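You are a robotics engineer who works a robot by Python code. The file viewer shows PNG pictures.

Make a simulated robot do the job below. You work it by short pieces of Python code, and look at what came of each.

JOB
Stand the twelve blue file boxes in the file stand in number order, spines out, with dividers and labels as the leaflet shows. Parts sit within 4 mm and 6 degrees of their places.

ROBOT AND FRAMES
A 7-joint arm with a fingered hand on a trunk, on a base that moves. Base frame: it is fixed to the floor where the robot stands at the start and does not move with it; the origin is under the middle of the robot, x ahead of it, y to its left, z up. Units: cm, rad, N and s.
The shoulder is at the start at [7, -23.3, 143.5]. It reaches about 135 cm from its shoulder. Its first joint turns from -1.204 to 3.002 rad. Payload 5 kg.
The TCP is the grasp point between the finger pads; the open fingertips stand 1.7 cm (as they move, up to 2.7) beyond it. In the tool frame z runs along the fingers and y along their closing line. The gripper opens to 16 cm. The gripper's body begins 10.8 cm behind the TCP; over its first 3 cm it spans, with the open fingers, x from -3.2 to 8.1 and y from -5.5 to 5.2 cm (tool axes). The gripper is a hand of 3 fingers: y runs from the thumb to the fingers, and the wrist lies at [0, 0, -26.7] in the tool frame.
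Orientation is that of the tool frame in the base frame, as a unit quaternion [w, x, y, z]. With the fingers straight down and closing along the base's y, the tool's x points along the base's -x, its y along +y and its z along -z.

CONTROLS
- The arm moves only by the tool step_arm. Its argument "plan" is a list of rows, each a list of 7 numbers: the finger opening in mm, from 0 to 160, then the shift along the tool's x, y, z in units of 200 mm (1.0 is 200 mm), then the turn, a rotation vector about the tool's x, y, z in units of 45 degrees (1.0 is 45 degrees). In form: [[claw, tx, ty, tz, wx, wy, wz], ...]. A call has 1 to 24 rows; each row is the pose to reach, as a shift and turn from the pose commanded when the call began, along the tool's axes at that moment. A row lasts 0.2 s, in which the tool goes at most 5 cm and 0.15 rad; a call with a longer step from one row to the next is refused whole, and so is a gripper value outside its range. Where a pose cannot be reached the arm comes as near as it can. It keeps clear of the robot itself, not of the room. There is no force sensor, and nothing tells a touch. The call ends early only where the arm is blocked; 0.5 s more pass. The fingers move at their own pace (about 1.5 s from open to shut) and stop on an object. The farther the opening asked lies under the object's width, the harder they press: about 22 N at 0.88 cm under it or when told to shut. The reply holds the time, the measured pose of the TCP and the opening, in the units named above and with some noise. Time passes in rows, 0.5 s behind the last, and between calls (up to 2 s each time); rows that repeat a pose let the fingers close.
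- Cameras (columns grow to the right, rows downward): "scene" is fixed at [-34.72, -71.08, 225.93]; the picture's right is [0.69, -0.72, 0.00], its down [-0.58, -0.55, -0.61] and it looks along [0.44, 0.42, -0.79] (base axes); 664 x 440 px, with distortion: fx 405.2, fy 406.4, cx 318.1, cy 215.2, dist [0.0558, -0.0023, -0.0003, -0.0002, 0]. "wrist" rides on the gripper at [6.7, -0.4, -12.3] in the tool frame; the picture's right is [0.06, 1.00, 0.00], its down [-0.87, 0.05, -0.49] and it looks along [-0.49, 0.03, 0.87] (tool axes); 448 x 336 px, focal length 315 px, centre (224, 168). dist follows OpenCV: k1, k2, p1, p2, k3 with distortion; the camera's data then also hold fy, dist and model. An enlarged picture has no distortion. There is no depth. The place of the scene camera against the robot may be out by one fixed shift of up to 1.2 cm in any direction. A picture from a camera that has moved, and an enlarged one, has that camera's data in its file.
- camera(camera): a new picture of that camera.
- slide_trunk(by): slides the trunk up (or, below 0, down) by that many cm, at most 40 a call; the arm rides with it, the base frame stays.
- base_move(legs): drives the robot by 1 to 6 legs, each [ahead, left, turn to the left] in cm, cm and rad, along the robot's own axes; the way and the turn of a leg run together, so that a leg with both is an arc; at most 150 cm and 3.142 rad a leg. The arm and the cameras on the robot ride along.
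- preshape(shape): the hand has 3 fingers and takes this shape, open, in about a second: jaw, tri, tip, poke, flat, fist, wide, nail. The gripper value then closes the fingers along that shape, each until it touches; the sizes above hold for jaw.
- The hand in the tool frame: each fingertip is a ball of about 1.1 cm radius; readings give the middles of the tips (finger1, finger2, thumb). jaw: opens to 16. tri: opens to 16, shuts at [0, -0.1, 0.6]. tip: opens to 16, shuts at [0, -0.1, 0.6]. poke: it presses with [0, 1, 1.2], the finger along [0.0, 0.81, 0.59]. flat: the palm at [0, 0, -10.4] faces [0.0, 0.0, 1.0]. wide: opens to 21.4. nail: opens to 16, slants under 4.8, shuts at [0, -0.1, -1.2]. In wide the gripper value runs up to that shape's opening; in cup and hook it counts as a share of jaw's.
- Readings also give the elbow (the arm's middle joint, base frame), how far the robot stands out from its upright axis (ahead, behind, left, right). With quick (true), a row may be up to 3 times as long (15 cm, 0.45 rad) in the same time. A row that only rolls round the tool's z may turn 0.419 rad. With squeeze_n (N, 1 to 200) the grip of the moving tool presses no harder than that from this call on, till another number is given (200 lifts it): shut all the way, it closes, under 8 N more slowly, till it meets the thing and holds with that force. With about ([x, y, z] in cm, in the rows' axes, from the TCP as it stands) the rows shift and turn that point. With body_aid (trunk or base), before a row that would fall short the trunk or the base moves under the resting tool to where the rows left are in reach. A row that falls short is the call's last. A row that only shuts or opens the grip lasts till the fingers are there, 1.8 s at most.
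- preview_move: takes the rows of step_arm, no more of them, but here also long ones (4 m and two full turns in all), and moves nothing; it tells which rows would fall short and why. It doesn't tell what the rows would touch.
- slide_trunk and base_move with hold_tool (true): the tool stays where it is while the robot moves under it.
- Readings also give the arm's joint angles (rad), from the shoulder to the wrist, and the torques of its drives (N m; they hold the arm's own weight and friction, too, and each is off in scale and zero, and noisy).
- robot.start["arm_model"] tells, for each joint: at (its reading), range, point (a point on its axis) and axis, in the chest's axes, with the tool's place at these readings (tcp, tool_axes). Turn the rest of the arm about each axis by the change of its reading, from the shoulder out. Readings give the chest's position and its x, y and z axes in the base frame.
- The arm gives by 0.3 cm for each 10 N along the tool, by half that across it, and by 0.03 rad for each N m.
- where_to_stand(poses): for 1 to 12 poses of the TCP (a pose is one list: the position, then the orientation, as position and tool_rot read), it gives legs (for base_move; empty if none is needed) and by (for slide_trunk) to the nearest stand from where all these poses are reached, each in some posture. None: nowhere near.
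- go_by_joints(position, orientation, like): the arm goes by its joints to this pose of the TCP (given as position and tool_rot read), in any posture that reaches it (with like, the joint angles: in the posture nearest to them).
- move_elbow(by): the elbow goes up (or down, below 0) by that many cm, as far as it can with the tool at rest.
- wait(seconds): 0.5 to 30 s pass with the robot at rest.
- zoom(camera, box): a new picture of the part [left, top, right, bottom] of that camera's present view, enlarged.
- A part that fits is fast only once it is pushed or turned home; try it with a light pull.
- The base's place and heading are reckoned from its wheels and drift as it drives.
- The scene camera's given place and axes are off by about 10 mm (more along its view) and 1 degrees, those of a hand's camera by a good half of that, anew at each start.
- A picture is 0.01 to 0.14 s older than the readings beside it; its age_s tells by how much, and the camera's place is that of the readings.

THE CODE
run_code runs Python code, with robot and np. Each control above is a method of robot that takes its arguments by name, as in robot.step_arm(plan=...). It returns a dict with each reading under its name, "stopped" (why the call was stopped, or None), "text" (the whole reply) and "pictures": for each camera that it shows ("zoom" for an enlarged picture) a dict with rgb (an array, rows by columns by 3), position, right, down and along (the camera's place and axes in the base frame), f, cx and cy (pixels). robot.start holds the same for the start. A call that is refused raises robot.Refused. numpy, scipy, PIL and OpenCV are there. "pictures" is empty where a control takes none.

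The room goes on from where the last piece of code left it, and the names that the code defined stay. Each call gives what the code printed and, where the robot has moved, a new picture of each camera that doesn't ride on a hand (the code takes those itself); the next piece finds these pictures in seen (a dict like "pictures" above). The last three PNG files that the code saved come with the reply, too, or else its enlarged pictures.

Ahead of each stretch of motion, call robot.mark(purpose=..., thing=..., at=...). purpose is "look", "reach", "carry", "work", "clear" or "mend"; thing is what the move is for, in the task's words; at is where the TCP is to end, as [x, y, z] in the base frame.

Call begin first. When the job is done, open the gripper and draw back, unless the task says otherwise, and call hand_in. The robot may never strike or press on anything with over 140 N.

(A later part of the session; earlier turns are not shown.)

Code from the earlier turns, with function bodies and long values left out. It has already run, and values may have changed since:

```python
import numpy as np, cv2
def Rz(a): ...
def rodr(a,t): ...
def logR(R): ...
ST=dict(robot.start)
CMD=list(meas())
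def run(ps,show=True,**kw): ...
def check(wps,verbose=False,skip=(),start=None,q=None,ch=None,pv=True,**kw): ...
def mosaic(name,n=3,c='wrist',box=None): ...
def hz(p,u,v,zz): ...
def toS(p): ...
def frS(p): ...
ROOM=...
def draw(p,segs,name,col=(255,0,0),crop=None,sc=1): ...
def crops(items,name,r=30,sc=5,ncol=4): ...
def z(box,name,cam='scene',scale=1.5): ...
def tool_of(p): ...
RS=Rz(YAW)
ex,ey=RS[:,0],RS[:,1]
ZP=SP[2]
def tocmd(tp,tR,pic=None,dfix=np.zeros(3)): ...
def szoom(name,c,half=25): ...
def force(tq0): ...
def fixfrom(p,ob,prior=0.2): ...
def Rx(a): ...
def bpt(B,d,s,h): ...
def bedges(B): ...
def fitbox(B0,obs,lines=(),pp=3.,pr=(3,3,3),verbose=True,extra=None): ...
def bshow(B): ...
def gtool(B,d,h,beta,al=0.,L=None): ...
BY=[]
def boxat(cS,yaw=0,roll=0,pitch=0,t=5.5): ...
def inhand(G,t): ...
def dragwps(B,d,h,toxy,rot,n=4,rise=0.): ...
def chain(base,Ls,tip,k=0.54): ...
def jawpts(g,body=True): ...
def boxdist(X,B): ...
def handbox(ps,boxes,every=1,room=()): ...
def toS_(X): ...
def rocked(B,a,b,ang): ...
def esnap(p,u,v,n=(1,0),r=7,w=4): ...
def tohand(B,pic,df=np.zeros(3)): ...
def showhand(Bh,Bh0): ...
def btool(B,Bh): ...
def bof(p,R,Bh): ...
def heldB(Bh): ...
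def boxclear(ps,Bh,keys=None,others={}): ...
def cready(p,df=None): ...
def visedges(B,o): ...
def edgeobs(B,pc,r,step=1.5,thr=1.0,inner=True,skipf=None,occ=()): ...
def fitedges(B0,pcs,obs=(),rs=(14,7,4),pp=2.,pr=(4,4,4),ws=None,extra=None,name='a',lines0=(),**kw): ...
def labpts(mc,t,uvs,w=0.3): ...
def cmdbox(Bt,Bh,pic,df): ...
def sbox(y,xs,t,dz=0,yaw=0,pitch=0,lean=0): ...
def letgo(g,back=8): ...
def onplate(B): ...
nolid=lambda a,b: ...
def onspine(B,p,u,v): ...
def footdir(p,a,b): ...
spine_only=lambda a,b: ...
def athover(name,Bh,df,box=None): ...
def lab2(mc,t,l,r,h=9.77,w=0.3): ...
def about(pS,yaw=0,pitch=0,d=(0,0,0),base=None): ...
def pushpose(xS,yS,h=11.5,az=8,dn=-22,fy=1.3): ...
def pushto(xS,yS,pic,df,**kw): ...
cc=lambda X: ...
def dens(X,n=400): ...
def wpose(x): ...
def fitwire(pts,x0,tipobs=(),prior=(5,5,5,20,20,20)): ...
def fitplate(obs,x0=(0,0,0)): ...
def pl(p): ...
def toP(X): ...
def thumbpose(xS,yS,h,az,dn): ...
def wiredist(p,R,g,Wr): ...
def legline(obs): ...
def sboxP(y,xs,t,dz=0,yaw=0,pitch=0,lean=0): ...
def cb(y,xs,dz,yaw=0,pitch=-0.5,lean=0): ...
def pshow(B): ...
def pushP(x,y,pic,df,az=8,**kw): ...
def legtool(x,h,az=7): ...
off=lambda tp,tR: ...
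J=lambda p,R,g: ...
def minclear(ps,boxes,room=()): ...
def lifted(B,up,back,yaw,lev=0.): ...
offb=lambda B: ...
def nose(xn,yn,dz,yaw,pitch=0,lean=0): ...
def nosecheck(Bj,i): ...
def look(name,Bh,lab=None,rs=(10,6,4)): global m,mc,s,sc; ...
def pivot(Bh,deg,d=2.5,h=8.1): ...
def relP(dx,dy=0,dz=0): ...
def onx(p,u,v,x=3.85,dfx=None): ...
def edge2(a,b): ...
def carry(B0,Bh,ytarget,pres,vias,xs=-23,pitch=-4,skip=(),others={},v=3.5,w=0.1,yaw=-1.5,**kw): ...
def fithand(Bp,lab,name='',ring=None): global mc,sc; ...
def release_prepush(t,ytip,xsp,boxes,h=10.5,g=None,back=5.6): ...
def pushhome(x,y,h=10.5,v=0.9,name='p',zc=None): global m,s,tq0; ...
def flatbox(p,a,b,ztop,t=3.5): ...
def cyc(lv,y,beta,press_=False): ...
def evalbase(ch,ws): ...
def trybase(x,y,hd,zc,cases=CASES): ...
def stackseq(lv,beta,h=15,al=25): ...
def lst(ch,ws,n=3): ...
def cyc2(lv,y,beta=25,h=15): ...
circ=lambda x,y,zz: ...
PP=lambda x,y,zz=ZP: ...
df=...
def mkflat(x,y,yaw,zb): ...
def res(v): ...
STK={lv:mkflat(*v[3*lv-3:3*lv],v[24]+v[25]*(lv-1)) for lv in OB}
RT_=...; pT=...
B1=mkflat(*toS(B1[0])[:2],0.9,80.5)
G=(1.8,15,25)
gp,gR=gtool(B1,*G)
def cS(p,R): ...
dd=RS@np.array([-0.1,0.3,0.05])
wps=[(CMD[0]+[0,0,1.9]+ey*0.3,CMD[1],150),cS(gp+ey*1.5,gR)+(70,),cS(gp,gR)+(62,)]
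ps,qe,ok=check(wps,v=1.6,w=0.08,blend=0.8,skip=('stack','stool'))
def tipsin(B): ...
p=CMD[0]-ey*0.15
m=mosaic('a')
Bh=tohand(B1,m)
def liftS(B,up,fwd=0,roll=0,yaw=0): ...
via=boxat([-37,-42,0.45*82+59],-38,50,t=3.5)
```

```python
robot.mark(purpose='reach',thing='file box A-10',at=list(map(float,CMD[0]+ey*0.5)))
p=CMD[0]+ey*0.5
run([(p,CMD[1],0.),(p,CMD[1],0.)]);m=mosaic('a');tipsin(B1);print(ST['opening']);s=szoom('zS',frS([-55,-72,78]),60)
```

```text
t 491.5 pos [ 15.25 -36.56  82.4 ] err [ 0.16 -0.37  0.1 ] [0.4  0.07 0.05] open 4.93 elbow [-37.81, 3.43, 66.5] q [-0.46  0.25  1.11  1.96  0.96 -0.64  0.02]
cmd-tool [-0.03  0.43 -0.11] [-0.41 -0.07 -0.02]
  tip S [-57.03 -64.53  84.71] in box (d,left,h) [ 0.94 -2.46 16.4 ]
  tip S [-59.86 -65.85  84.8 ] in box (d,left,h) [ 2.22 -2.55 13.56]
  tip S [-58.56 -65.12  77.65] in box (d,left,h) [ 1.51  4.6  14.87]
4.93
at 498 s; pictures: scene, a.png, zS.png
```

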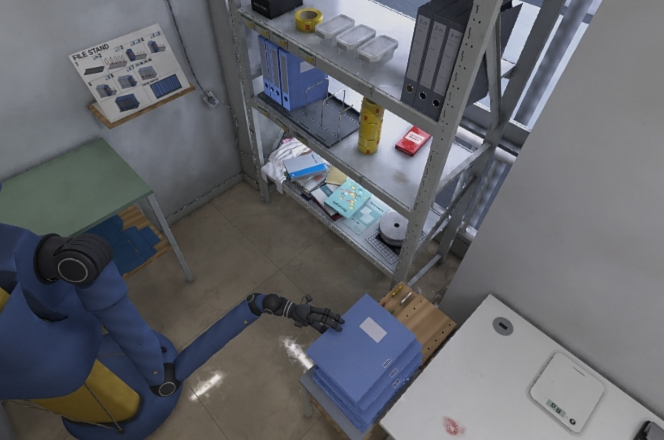

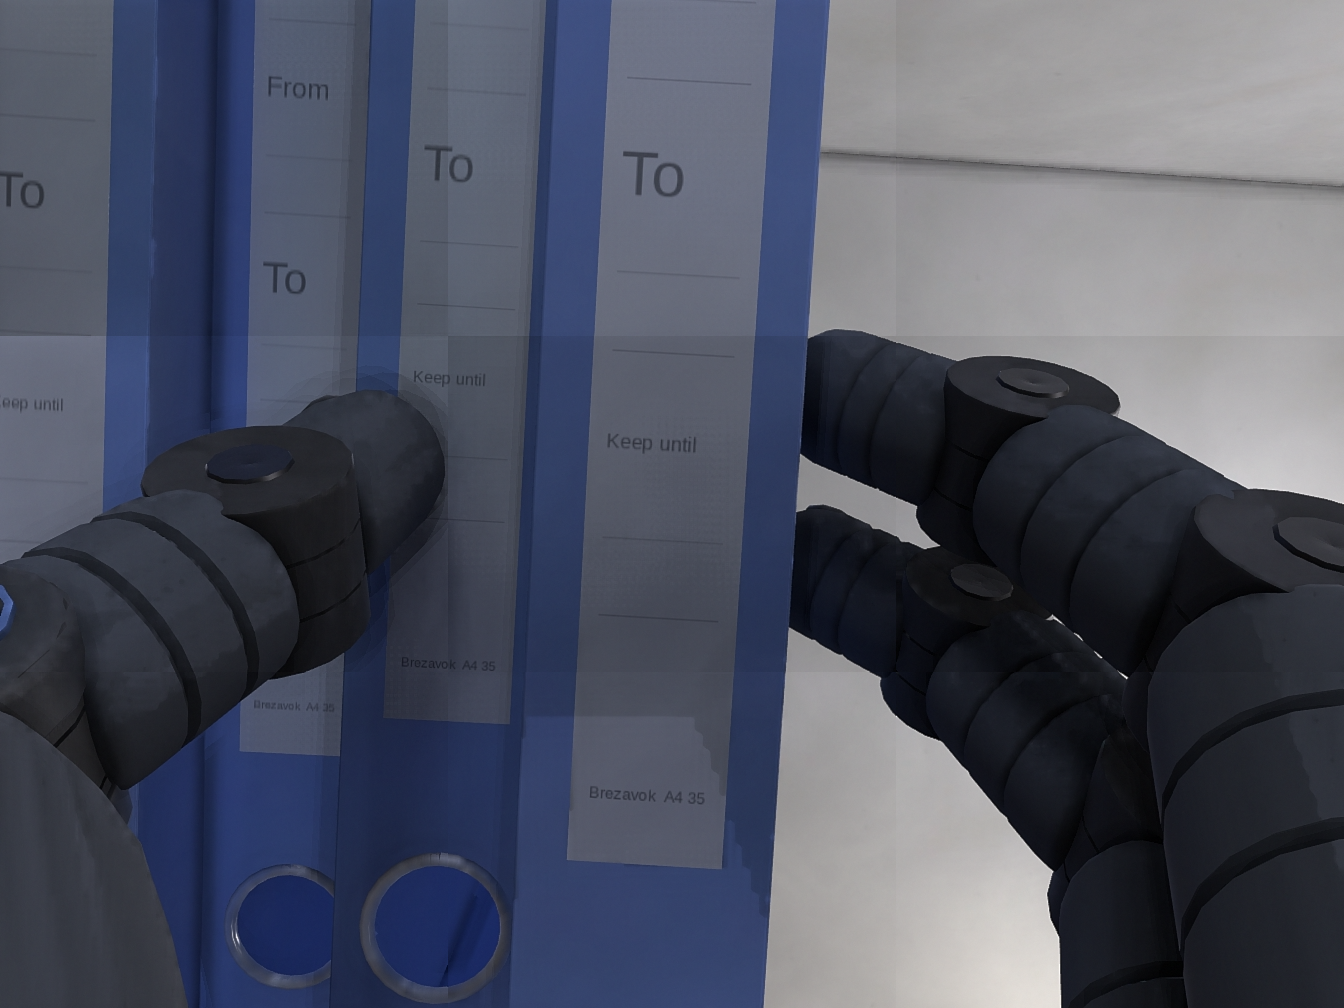

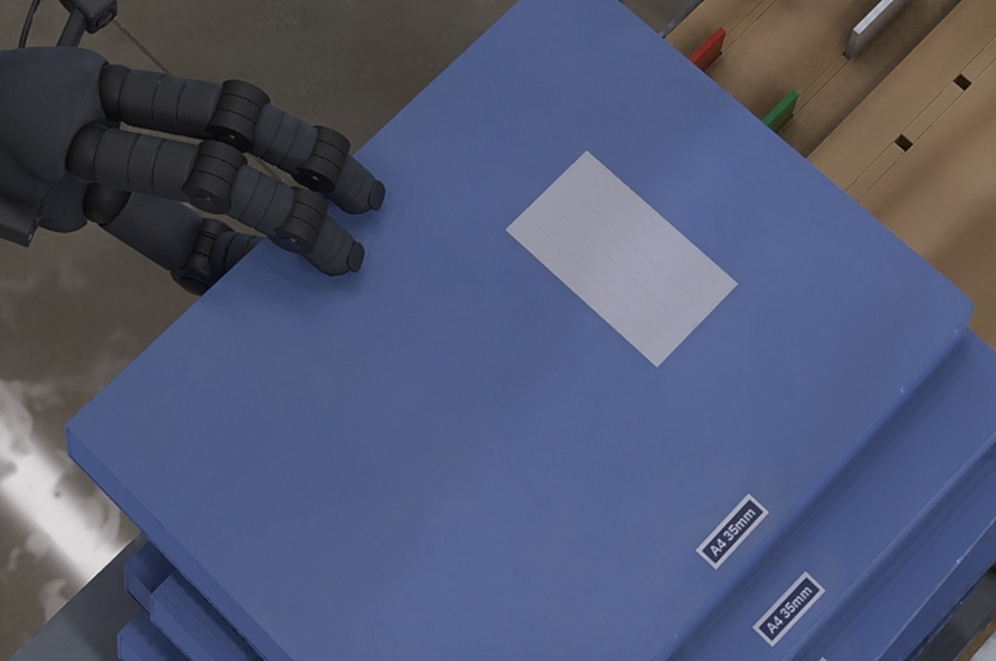

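```python
robot.mark(purpose='mend',thing='file box A-10',at=list(map(float,CMD[0]+ey*0.4)))
p=CMD[0]+ey*0.38+[0,0,0.15]
run([(CMD[0],CMD[1],60.),(p,CMD[1],60.),(p,CMD[1],0.)]);m=mosaic('a');B1=(B1[0]+ey*0.48,B1[1],3.5);tipsin(B1);print(ST['opening'])
```

```text
t 504.6 pos [ 15.23 -36.17  82.46] err [ 0.11 -0.36  0.01] [0.56 0.1  0.05] open 4.99 elbow [-37.81, 3.92, 66.25] q [-0.45  0.25  1.11  1.96  0.96 -0.64  0.01]
cmd-tool [-0.19  0.33  0.05] [-0.48  0.05 -0.16]
  tip S [-57.03 -64.19  84.64] in box (d,left,h) [ 1.09 -2.39 16.4 ]
  tip S [-59.71 -65.39  84.74] in box (d,left,h) [ 2.24 -2.49 13.7 ]
  tip S [-58.41 -64.63  77.55] in box (d,left,h) [ 1.5   4.7  15.02]
4.99
at 509 s; pictures: scene, a.png
```

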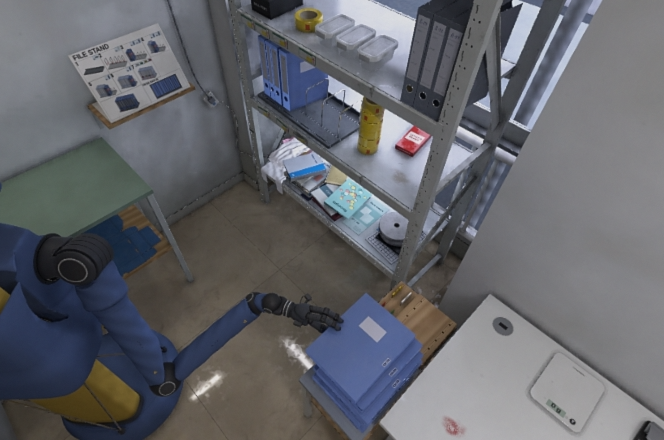

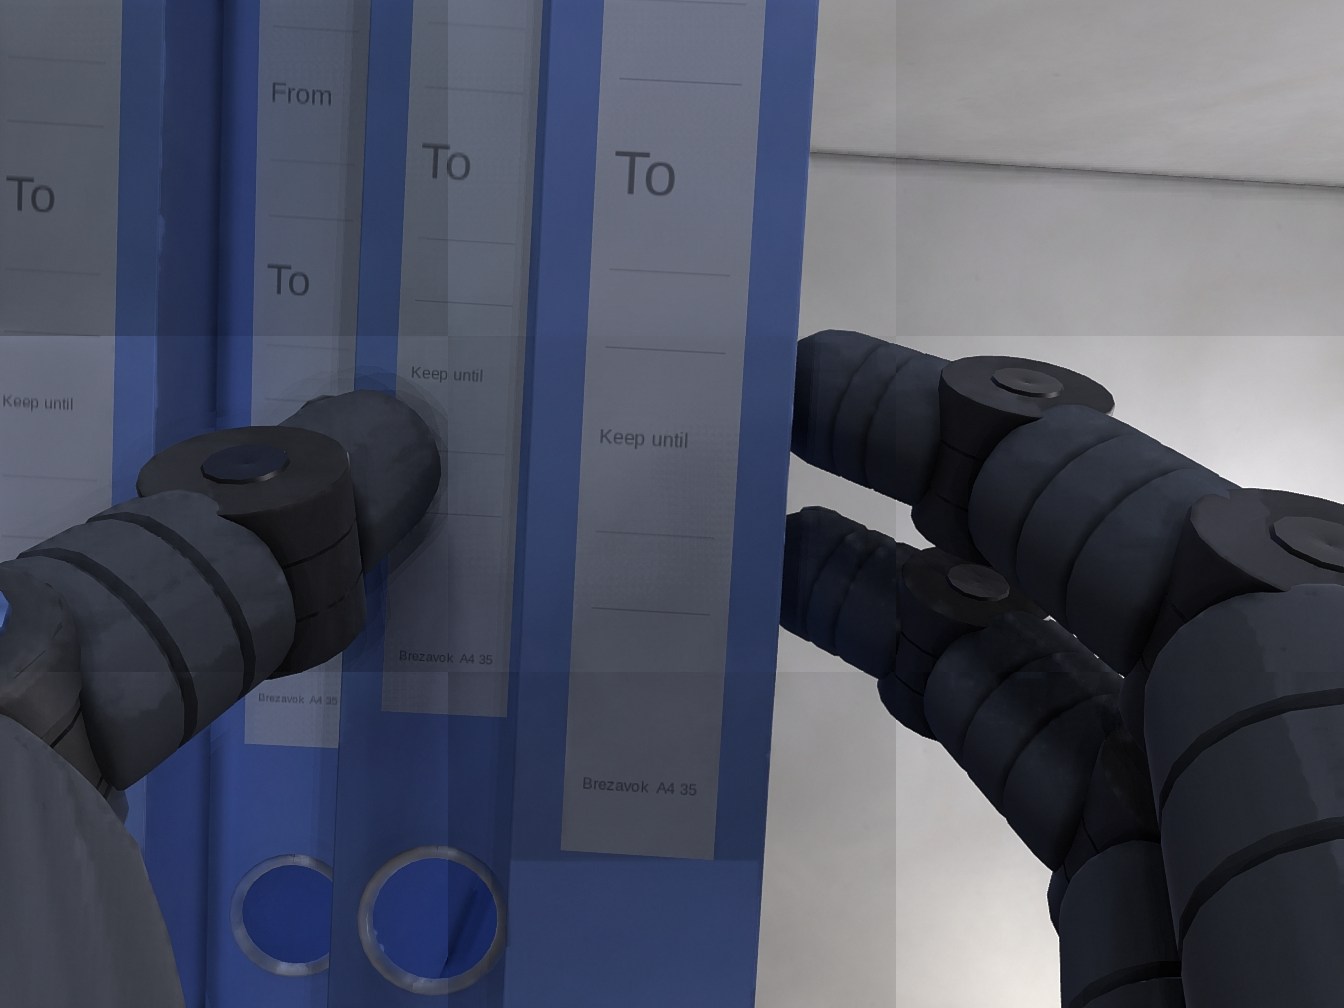

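```python
zz=z([70,105,190,195],'a',cam='wrist',scale=2.5);print(ST['fingertips'])
mc=cready(m)
B10=fitedges(B1,[mc],lab2(mc,3.5,(561,850),(714,859),w=0.5),rs=(12,6,4),skipf=spine_only,name='',pr=(0.5,0.5,2))
B08=fitedges((STK[7][0]+ey*0.5,STK[7][1],3.5),[mc],lab2(mc,3.5,(382,711),(507,717),w=1),rs=(6,4),skipf=spine_only,name='',pr=(0.5,0.5,2))
pT,RT_=tool_of(m)
for B in(B10,B08):print(B[1].T@(pT+RT_@ST['fingertips'][2]-B[0]))
```

```text
[[1.4, 2.24, 0.64], [-1.53, 2.35, 0.54], [-0.05, -4.85, 0.48]]
edges 18 within 2px 18 pts [-0.4  0.5  0.1 -0.5] sd [0.05 0.25 0.03] [0.49 0.13 0.97]
  flat: spine corner (cover) [-73.3  -63.02  83.76] open corner [-73.13 -86.66  83.79] centre [-57.22 -74.73  81.99] yaw 0.4 rise d/h 0.1 -0.1
Traceback (most recent call last):
  File "code307", line 4, in <module>
    B08=fitedges((STK[7][0]+ey*0.5,STK[7][1],3.5),[mc],lab2(mc,3.5,(382,711),(507,717),w=1),rs=(6,4),skipf=spine_only,name='',pr=(0.5,0.5,2))
  File "code174", line 40, in fitedges
    LA=np.array([l[1] for l,w in Ls])*[1,B0[2]/2,1];LB_=np.array([l[2] for l,w in Ls])*[1,B0[2]/2,1]
       ~~~~~~~~~~~~~~~~~~~~~~~~~~~~~~^~~~~~~~~~~~~~
ValueError: operands could not be broadcast together with shapes (0,) (3,)
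at 511 s; pictures: a.png
```

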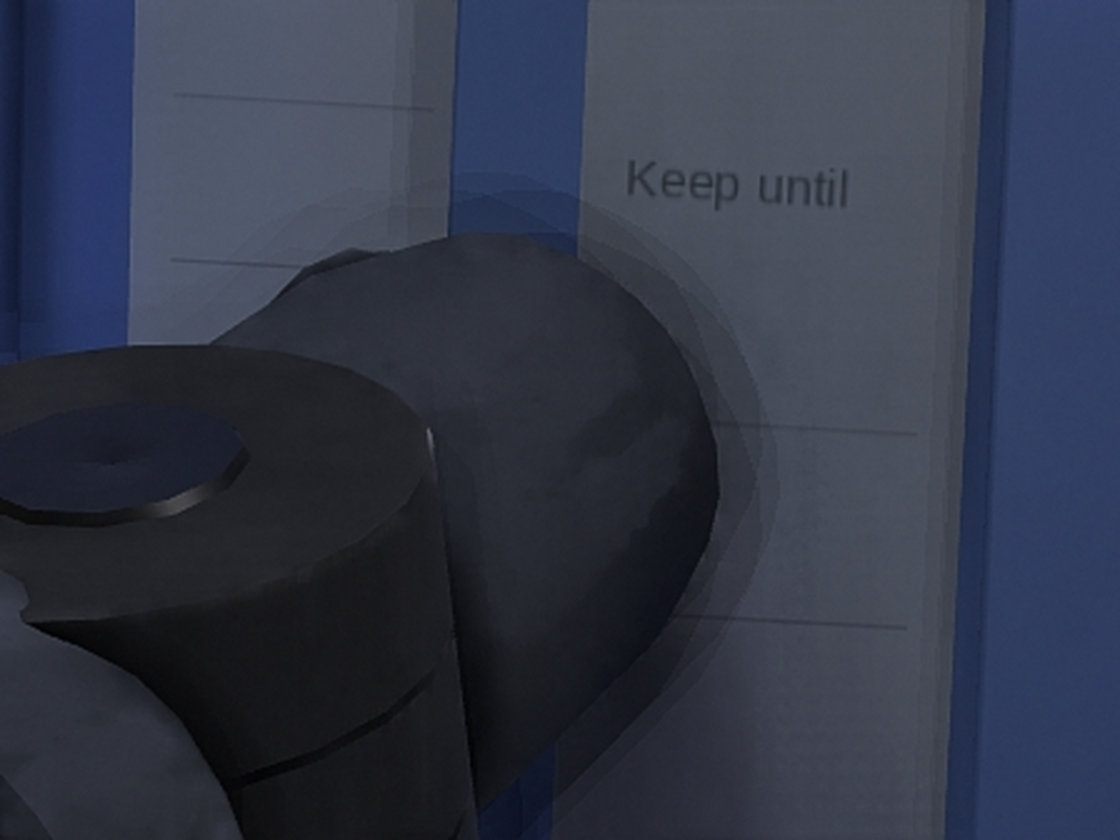

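```python
p=CMD[0]+ey*0.7-[0,0,0.1]
run([(CMD[0],CMD[1],82.),(p,CMD[1],82.),(p,CMD[1],43.)]);m=mosaic('a');tipsin(B10);print(ST['opening'],ST['fingertips'])
```

```text
t 515.7 pos [ 15.17 -35.48  82.54] err [-0.01 -0.36  0.19] [0.49 0.01 0.15] open 4.19 elbow [-37.25, 4.45, 66.07] q [-0.45  0.25  1.1   1.97  0.97 -0.63 -0.01]
cmd-tool [-0.08  0.38 -0.16] [-0.21 -0.06 -0.02]
  tip S [-57.03 -63.53  85.73] in box (d,left,h) [ 0.64 -3.75 16.26]
  tip S [-59.76 -64.86  85.77] in box (d,left,h) [ 1.94 -3.78 13.53]
  tip S [-58.42 -64.04  79.23] in box (d,left,h) [ 1.12  2.75 14.88]
4.19 [[1.5, 3.22, 0.68], [-1.53, 3.26, 0.68], [0.03, -3.28, 0.55]]
at 516 s; pictures: scene, a.png
```

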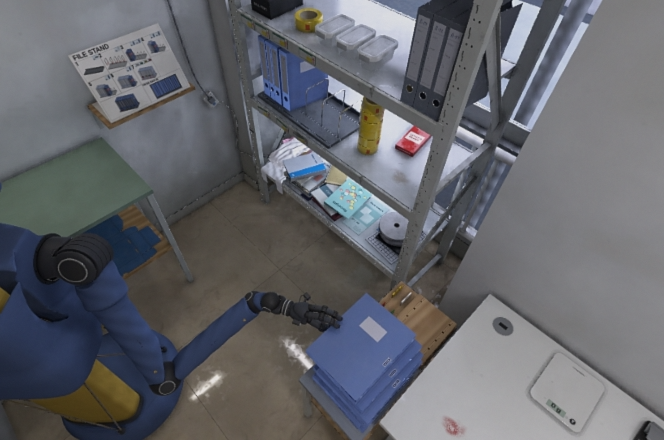

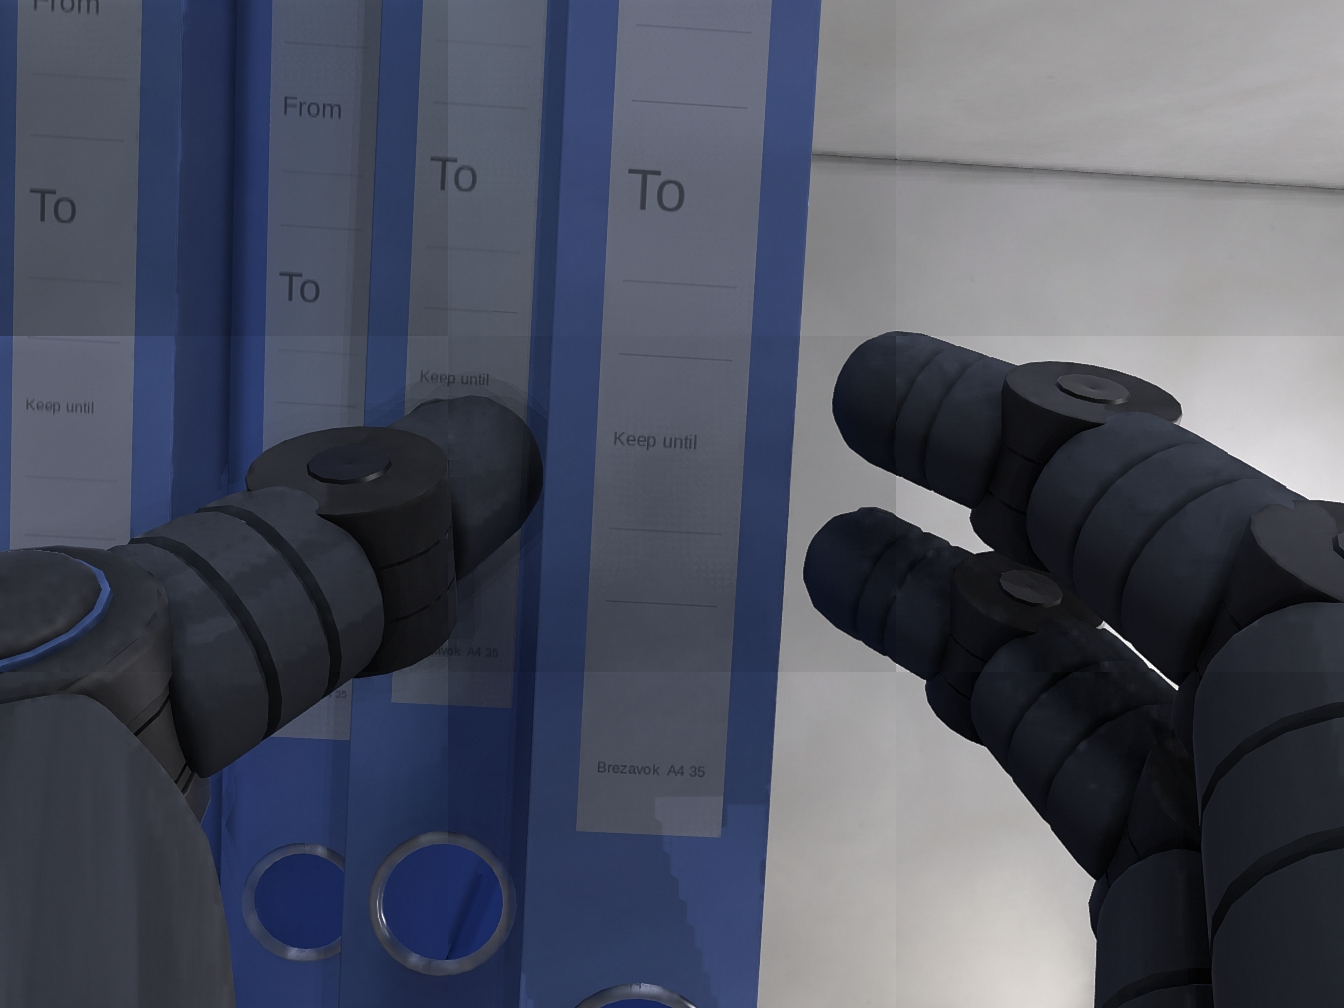

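```python
def corner(m,u,v):
    g=cv2.cvtColor(np.ascontiguousarray(m['rgb']),cv2.COLOR_RGB2GRAY).astype(np.float32);g=m['rgb'][...,0].astype(np.float32)
    c=cv2.cornerSubPix(g,np.array([[[u,v]]],np.float32),(5,5),(-1,-1),(3,40,0.01))[0,0];return tuple(c) if np.hypot(c[0]-u,c[1]-v)<4 else (u,v)
def relab(B,m,l,r):
    l,r=corner(m,*l),corner(m,*r);mc=cready(m);return fitbox(B,lab2(mc,3.5,l,r,w=2),pr=(0.05,0.05,0.05),pp=2)
B10=relab(B1,m,(576,831),(721,837));B08=relab(STK[7],m,(391,702),(510,707))
pT,RT_=tool_of(m)
for B in(B10,B08):print(B[1].T@(pT+RT_@ST['fingertips'][2]-B[0]))
```

```text
res [ 0.  -0.6 -0.   0.6] sd [0.03 0.07 0.01] [0.05 0.05 0.05]
  flat: spine corner (cover) [-73.46 -63.29  84.01] open corner [-73.09 -86.94  84.01] centre [-57.28 -74.86  82.26] yaw 0.9 rise d/h -0.0 -0.0
res [ 0.  -0.4 -0.   0.4] sd [0.03 0.1  0.02] [0.05 0.05 0.05]
  flat: spine corner (cover) [-72.55 -66.06  80.47] open corner [-72.75 -89.71  80.47] centre [-56.65 -78.02  78.72] yaw -0.5 rise d/h -0.0 -0.0
[ 0.98  3.03 15.03]
[-2.15 -0.51 14.12]
at 516 s; pictures: none, as the robot has not moved
```

```python
p=CMD[0]-ey*0.55
robot.mark(purpose='reach',thing='file box A-10',at=list(map(float,p)))
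run([(p,CMD[1],43.),(p,CMD[1],0.)]);m=mosaic('a');tipsin(B10);print(ST['opening'],ST['fingertips'])
Bh=tohand(B10,m);showhand(Bh,inhand(G,3.5));STK[7]=B08
```

```text
t 517.2 pos [ 15.26 -35.99  82.43] err [ 0.13 -0.33  0.08] [0.49 0.01 0.15] open 3.02 elbow [-37.62, 4.08, 66.01] q [-0.45  0.25  1.11  1.96  0.96 -0.64  0.  ]
cmd-tool [-0.24  0.26 -0.08] [-0.26  0.01 -0.21]
  tip S [-56.91 -63.92  84.87] in box (d,left,h) [ 0.89 -2.61 16.54]
  tip S [-59.65 -65.09  84.9 ] in box (d,left,h) [ 2.01 -2.64 13.79]
  tip S [-58.32 -64.3   79.67] in box (d,left,h) [ 1.25  2.59 15.13]
3.02 [[1.48, 2.44, 0.64], [-1.49, 2.48, 0.48], [0.04, -2.76, 0.38]]
  in hand: turn about box axes (d,left,up) [ 0.    0.21 -0.26] TCP in box [ 0.93 -0.17 14.93]
at 517 s; pictures: scene, a.png
```

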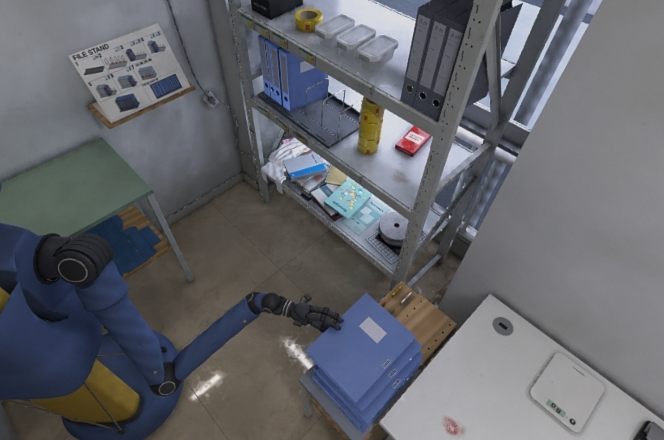

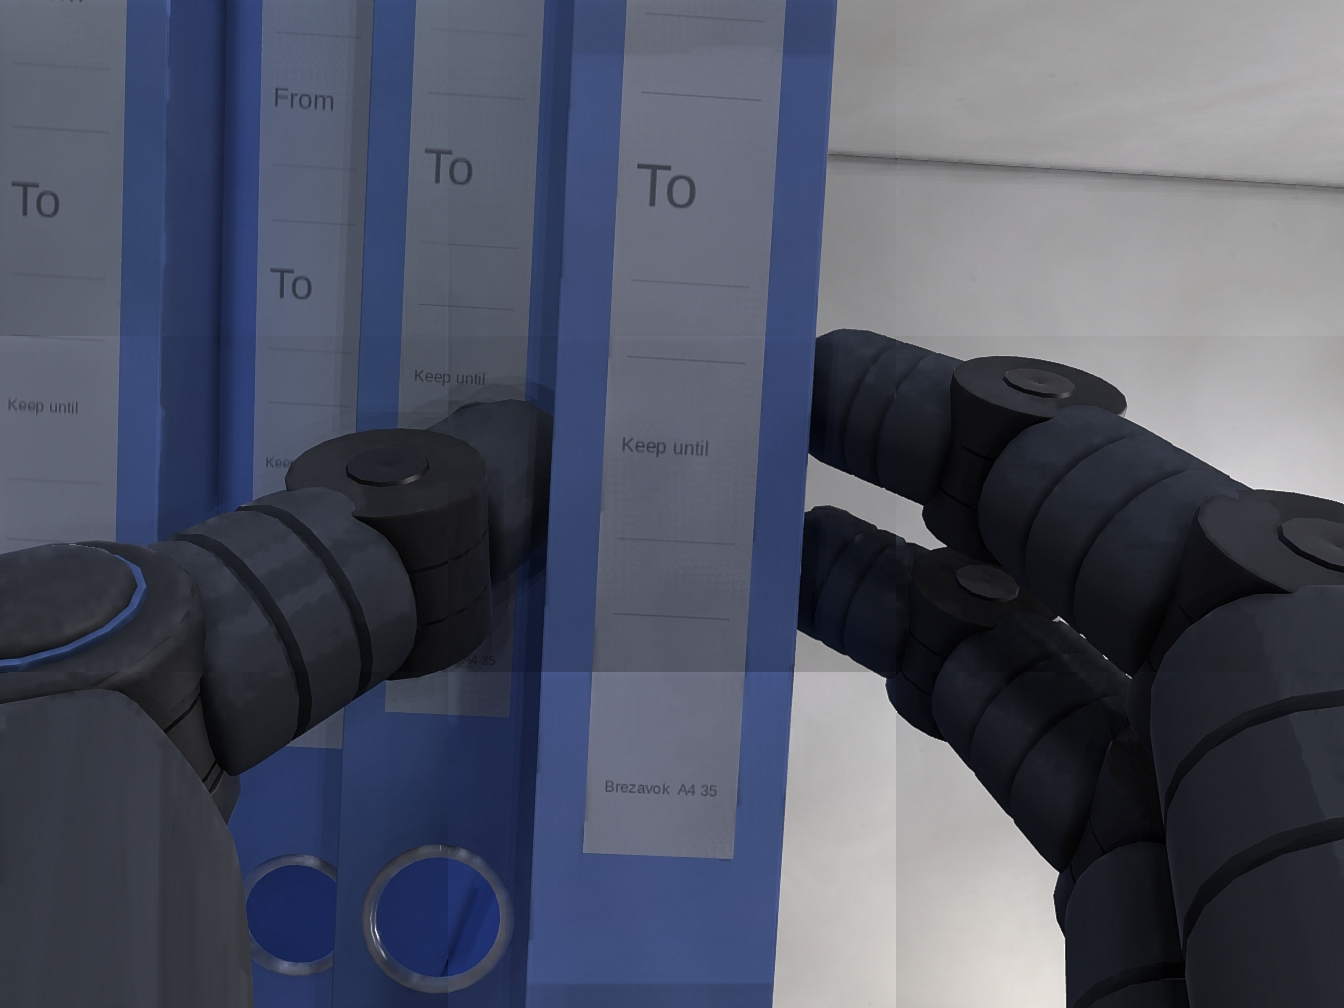

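```python
def cmdB(B,pic=None,dfx=np.zeros(3)):return tocmd(*btool(B,Bh),pic if pic is not None else m,dfx)
tq0=np.array(ST['joint torques'])
Bl=liftS(B10,3.5,1.0,-4)
ps,qe,ok=check([cmdB(Bl)+(0,)],v=1.3,w=0.05,skip=('stack','stool'))
robot.mark(purpose='carry',thing='file box A-10',at=list(map(float,btool(sboxP(BY[9],3,3.5),Bh)[0])))
if ok:
    run(ps);print(force(tq0),ST['fingertips']);m=mosaic('a');s=szoom('zS',frS([-57,-74,85]),60)
    Bp=bof(*tool_of(m),Bh);bshow(Bp);mc=cready(m);sc=cready(s,-RS@np.array([0,-0.15,0]))
    Bj=fitedges(Bp,[mc,sc],rs=(20,8,4),name='ab',pr=(8,3,3));showhand(tohand(Bj,m),Bh)
```

```text
rows 5 min self 10.1 margin 0.46 err 0.000 clr 43 desk 14 qend [-0.44  0.27  1.08  1.98  1.01 -0.59 -0.07]
every row is in reach
t 518.6 pos [ 15.33 -34.91  85.95] err [ 0.11 -0.25  0.17] [0.29 0.05 0.3 ] open 3.04 elbow [-37.1, 3.26, 66.34] q [-0.46  0.27  1.09  2.    1.   -0.6  -0.07]
[-1.28  1.06  0.97] [[1.54, 2.45, 0.76], [-1.62, 2.46, 0.53], [0.04, -2.76, 0.38]]
  flat: spine corner (cover) [-73.57 -62.19  87.35] open corner [-73.24 -85.78  88.98] centre [-57.41 -73.89  86.35] yaw 0.8 rise d/h 4.0 -0.3
edges 82 within 2px 78 pts [] sd [0.06 0.05 0.04] [0.58 0.16 0.17]
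  flat: spine corner (cover) [-73.23 -61.95  87.81] open corner [-73.15 -85.6   88.04] centre [-57.24 -73.74  85.76] yaw 0.2 rise d/h 0.6 -1.5
  in hand: turn about box axes (d,left,up) [-1.25  0.55  3.42] TCP in box [ 1.11 -0.07 14.64]
at 519 s; pictures: scene, zS.png, a.png, b.png
```

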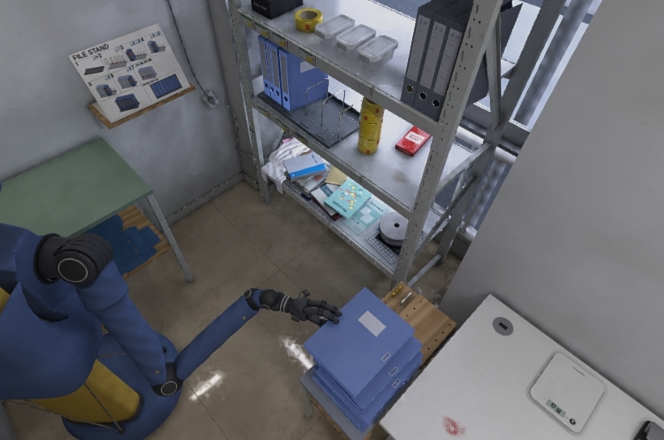

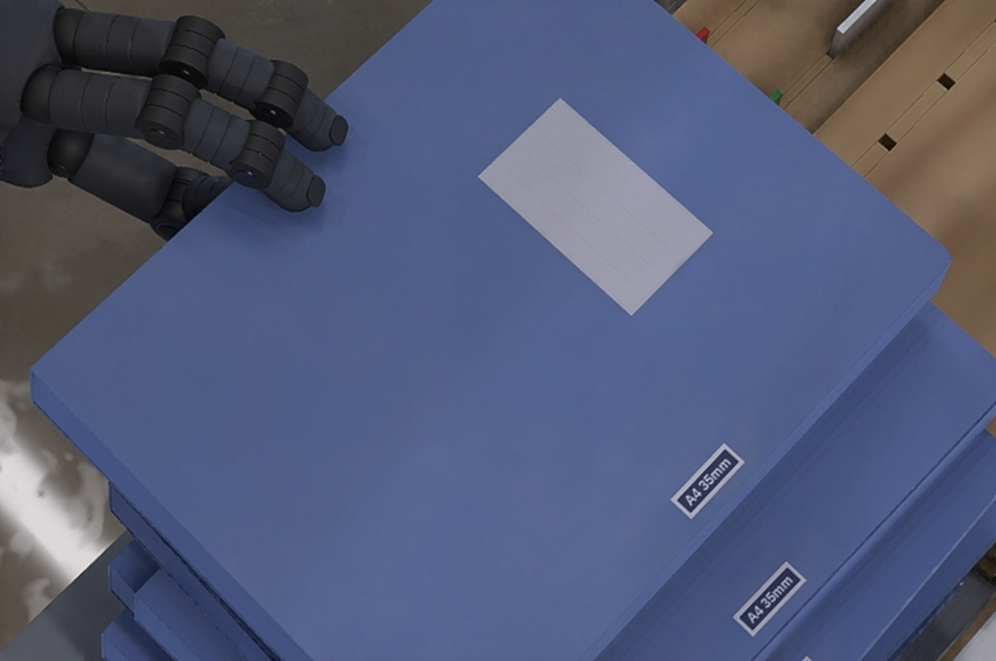

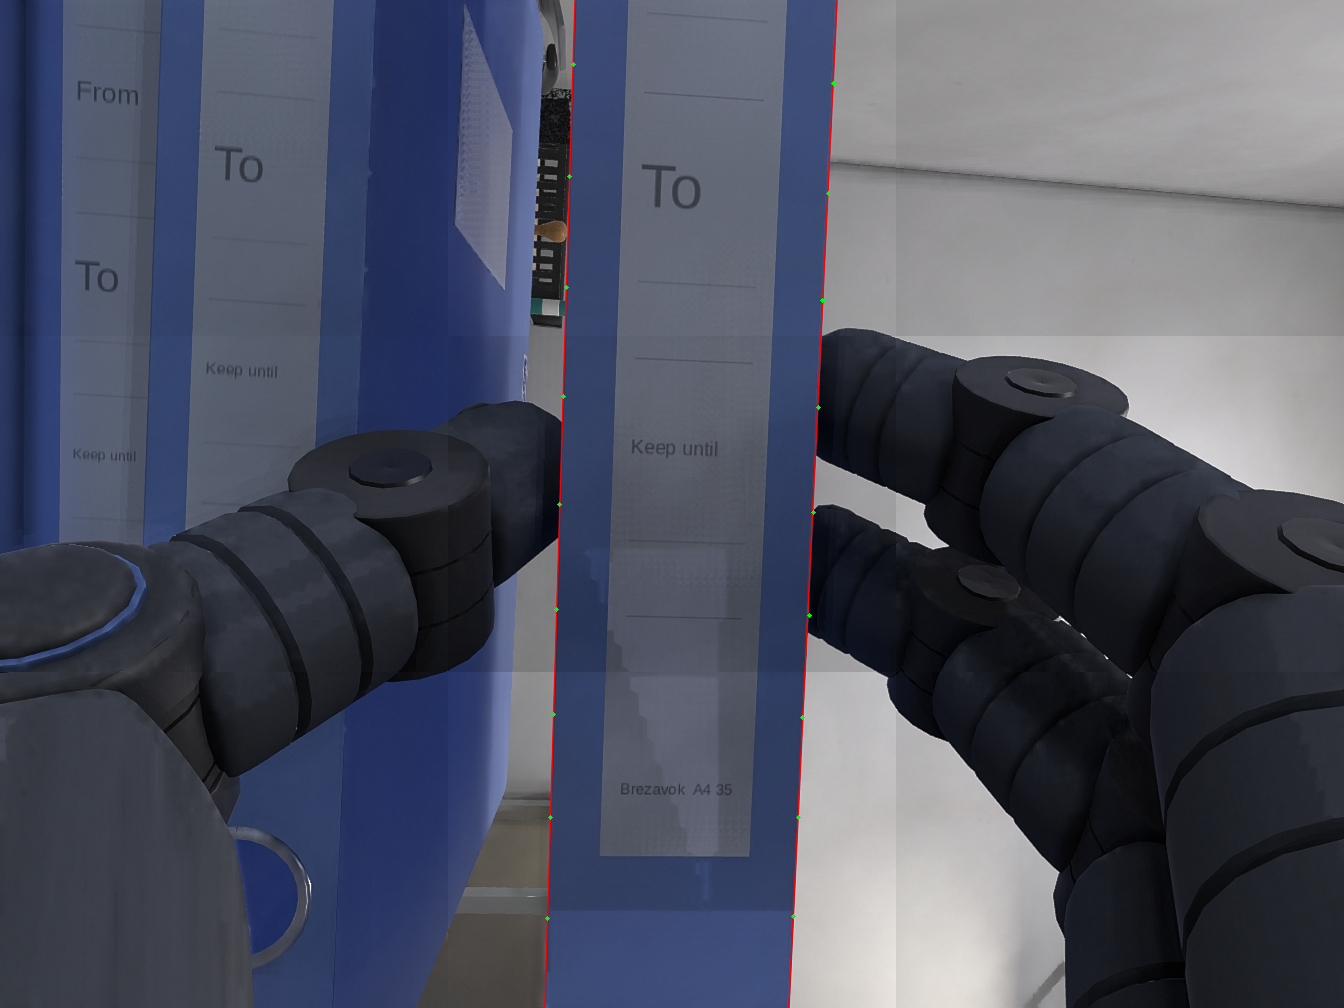

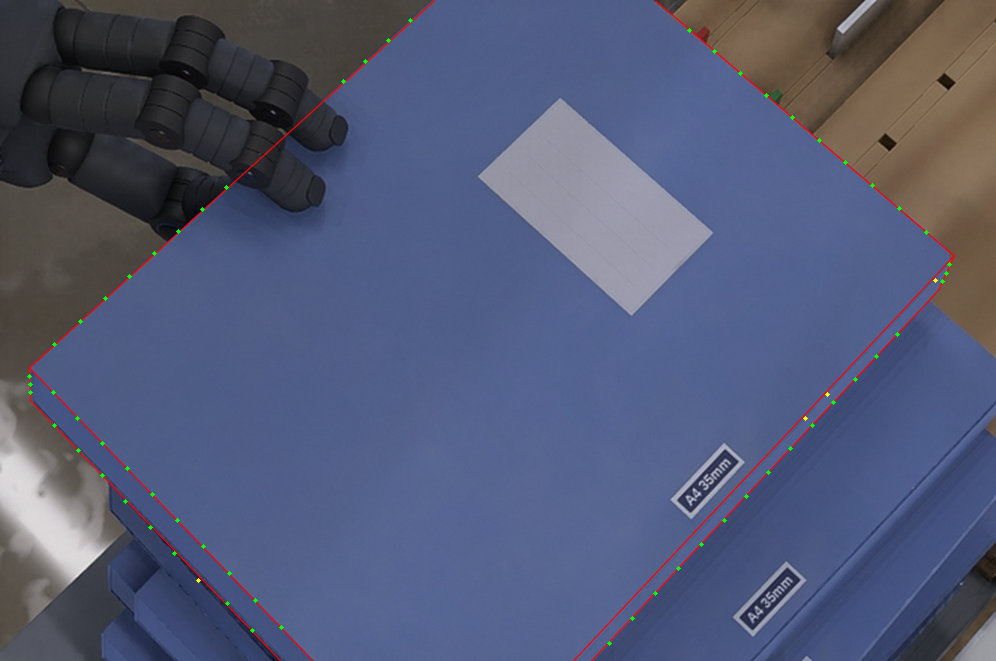

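```python
via=boxat([-37,-42,0.45*82+59],-38,50,t=3.5)
ps,ok=carry(Bp,Bh,10.6,[liftS(Bp,3,5)],[via],xs=-23,pitch=-3,yaw=0,v=3.2,w=0.09)
```

```text
cost 2.0 margin 0.20 self 10.4 clr 3.1 err 0.0 qend [ 0.25  0.46  0.29  1.87  0.52 -0.27  1.57]
  via [-45. -26. 108.] az -34 dn -20 y_z 0.66
rows 30 min self 10.3 margin 0.20 err 0.000 clr 16 stack 14 qend [ 0.25  0.45  0.3   1.87  0.51 -0.27  1.56]
every row is in reach
[(3.4, 'plate', 25), (4.2, 'mid', 24), (4.2, 'upper', 27), (6.6, 'stack', 0), (6.8, 'd4', 27)]
at 519 s; pictures: scene
```

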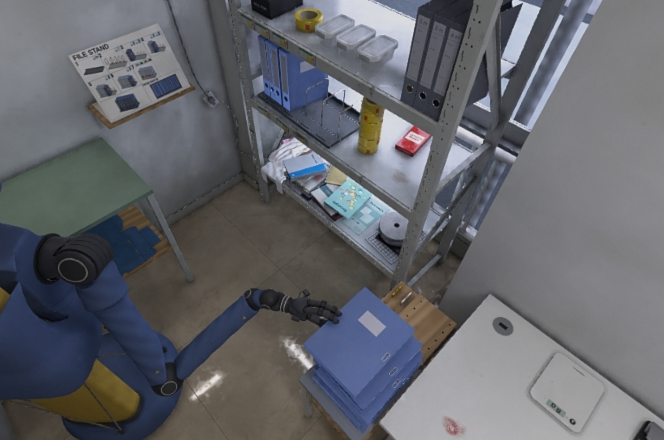

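```python
ps,ok=carry(Bp,Bh,10.6,[liftS(Bp,3,5)],[via],xs=-26.5,pitch=-3,yaw=0,v=3.2,w=0.09)
if ok:
    run(ps);print(ST['fingertips']);m,s,Bp=athover('h10',Bh,df)
```

```text
cost 1.8 margin 0.29 self 10.4 clr 4.5 err 0.0 qend [ 0.22  0.39  0.33  1.95  0.49 -0.28  1.51]
  via [-44. -32.  96.] az -38 dn -9 y_z 0.81
rows 29 min self 10.3 margin 0.29 err 0.000 clr 16 stack 14 qend [ 0.23  0.38  0.34  1.95  0.48 -0.28  1.5 ]
every row is in reach
[(3.9, 'stack', 6), (4.1, 'mid', 24), (4.6, 'plate', 25), (4.8, 'upper', 26), (10.3, 'd4', 26)]
t 525.8 pos [ 54.11  36.27 109.65] err [-0.   -0.03  0.12] [-0.24  0.19 -0.01] open 2.99 elbow [-6.62, 23.99, 65.67] q [ 0.22  0.38  0.34  1.98  0.48 -0.29  1.49]
[[1.54, 2.47, 0.58], [-1.48, 2.26, 0.45], [0.09, -2.81, 0.53]]
  upright: spine foot [-26.37  10.65  94.67] back foot [-2.75  9.95 95.85] yaw -1.69 nose-down -2.85 lean-left 0.33
at 526 s; pictures: scene, h10.png, zA.png
```

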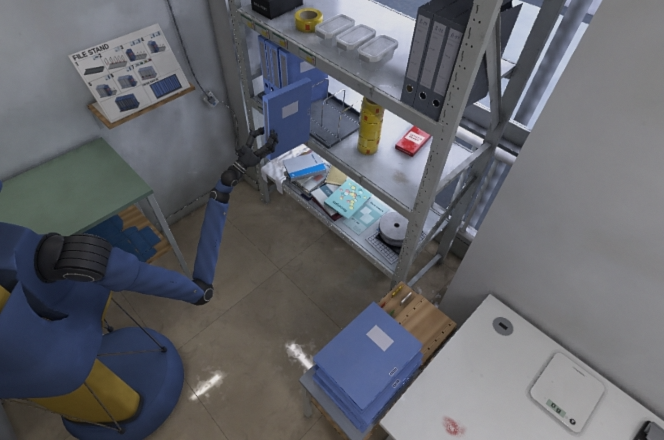

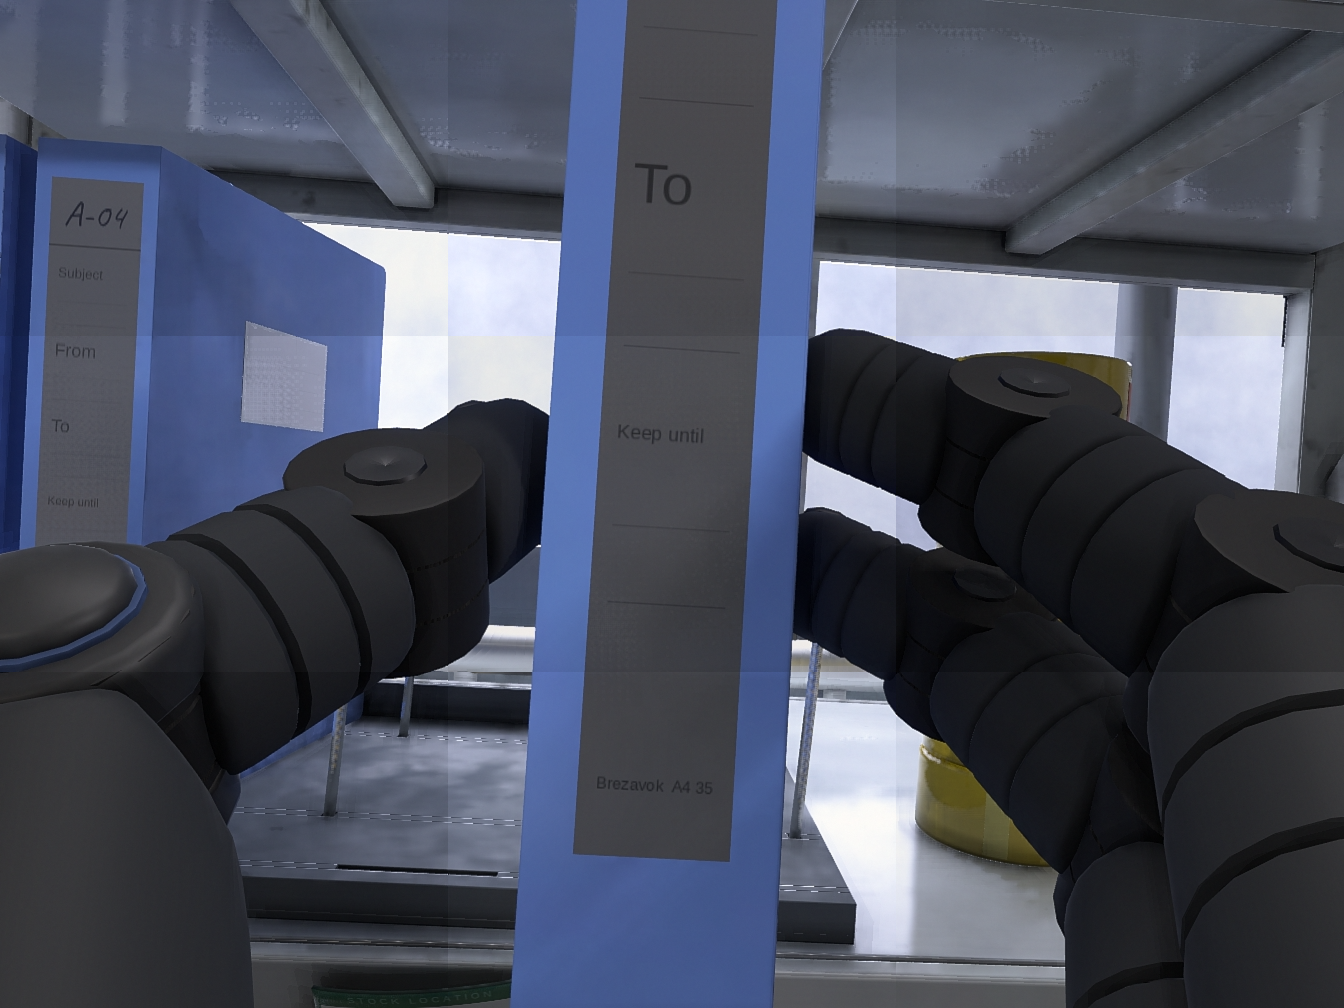

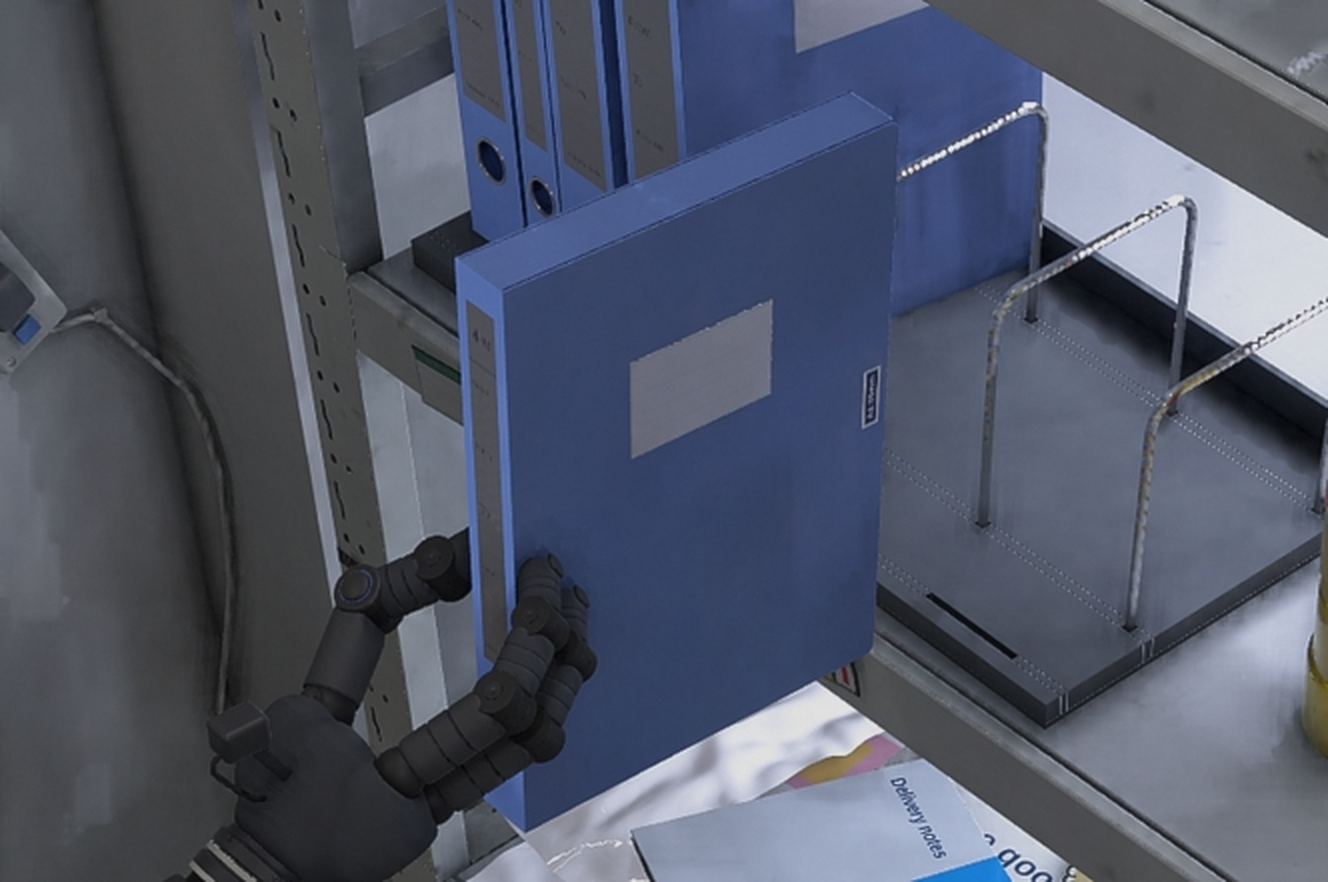

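```python
ob=[(PP(7.9,25.5),330,813),(PP(22.9,25.5),403,736),(PP(7.9,1.5),795,837),(PP(1.5,19.5+3.57),338,866),(PP(1.5,19.5-3.57),497,874),(PP(0,0),856,903)]
for X,u,v in ob:print(toP(hz(m,u,v,ZP)+df).round(2))
df2=fixfrom(m,ob[:5],prior=1.0)
crops([(m,u,v) for X,u,v in ob],'a',ncol=3)
```

```text
[ 7.39 24.87 91.95]
[21.68 24.75 91.95]
[ 7.34  1.2  91.95]
[ 1.15 22.5  91.95]
[ 1.12 15.53 91.95]
[-0.05 -0.25 91.95]
fix [-0.25 -0.05  0.28] [-0.3  0.1 -0.2 -2.  -1.  -0.2 -0.2  0.8  1.4  0.6]
at 526 s; pictures: a.png
```

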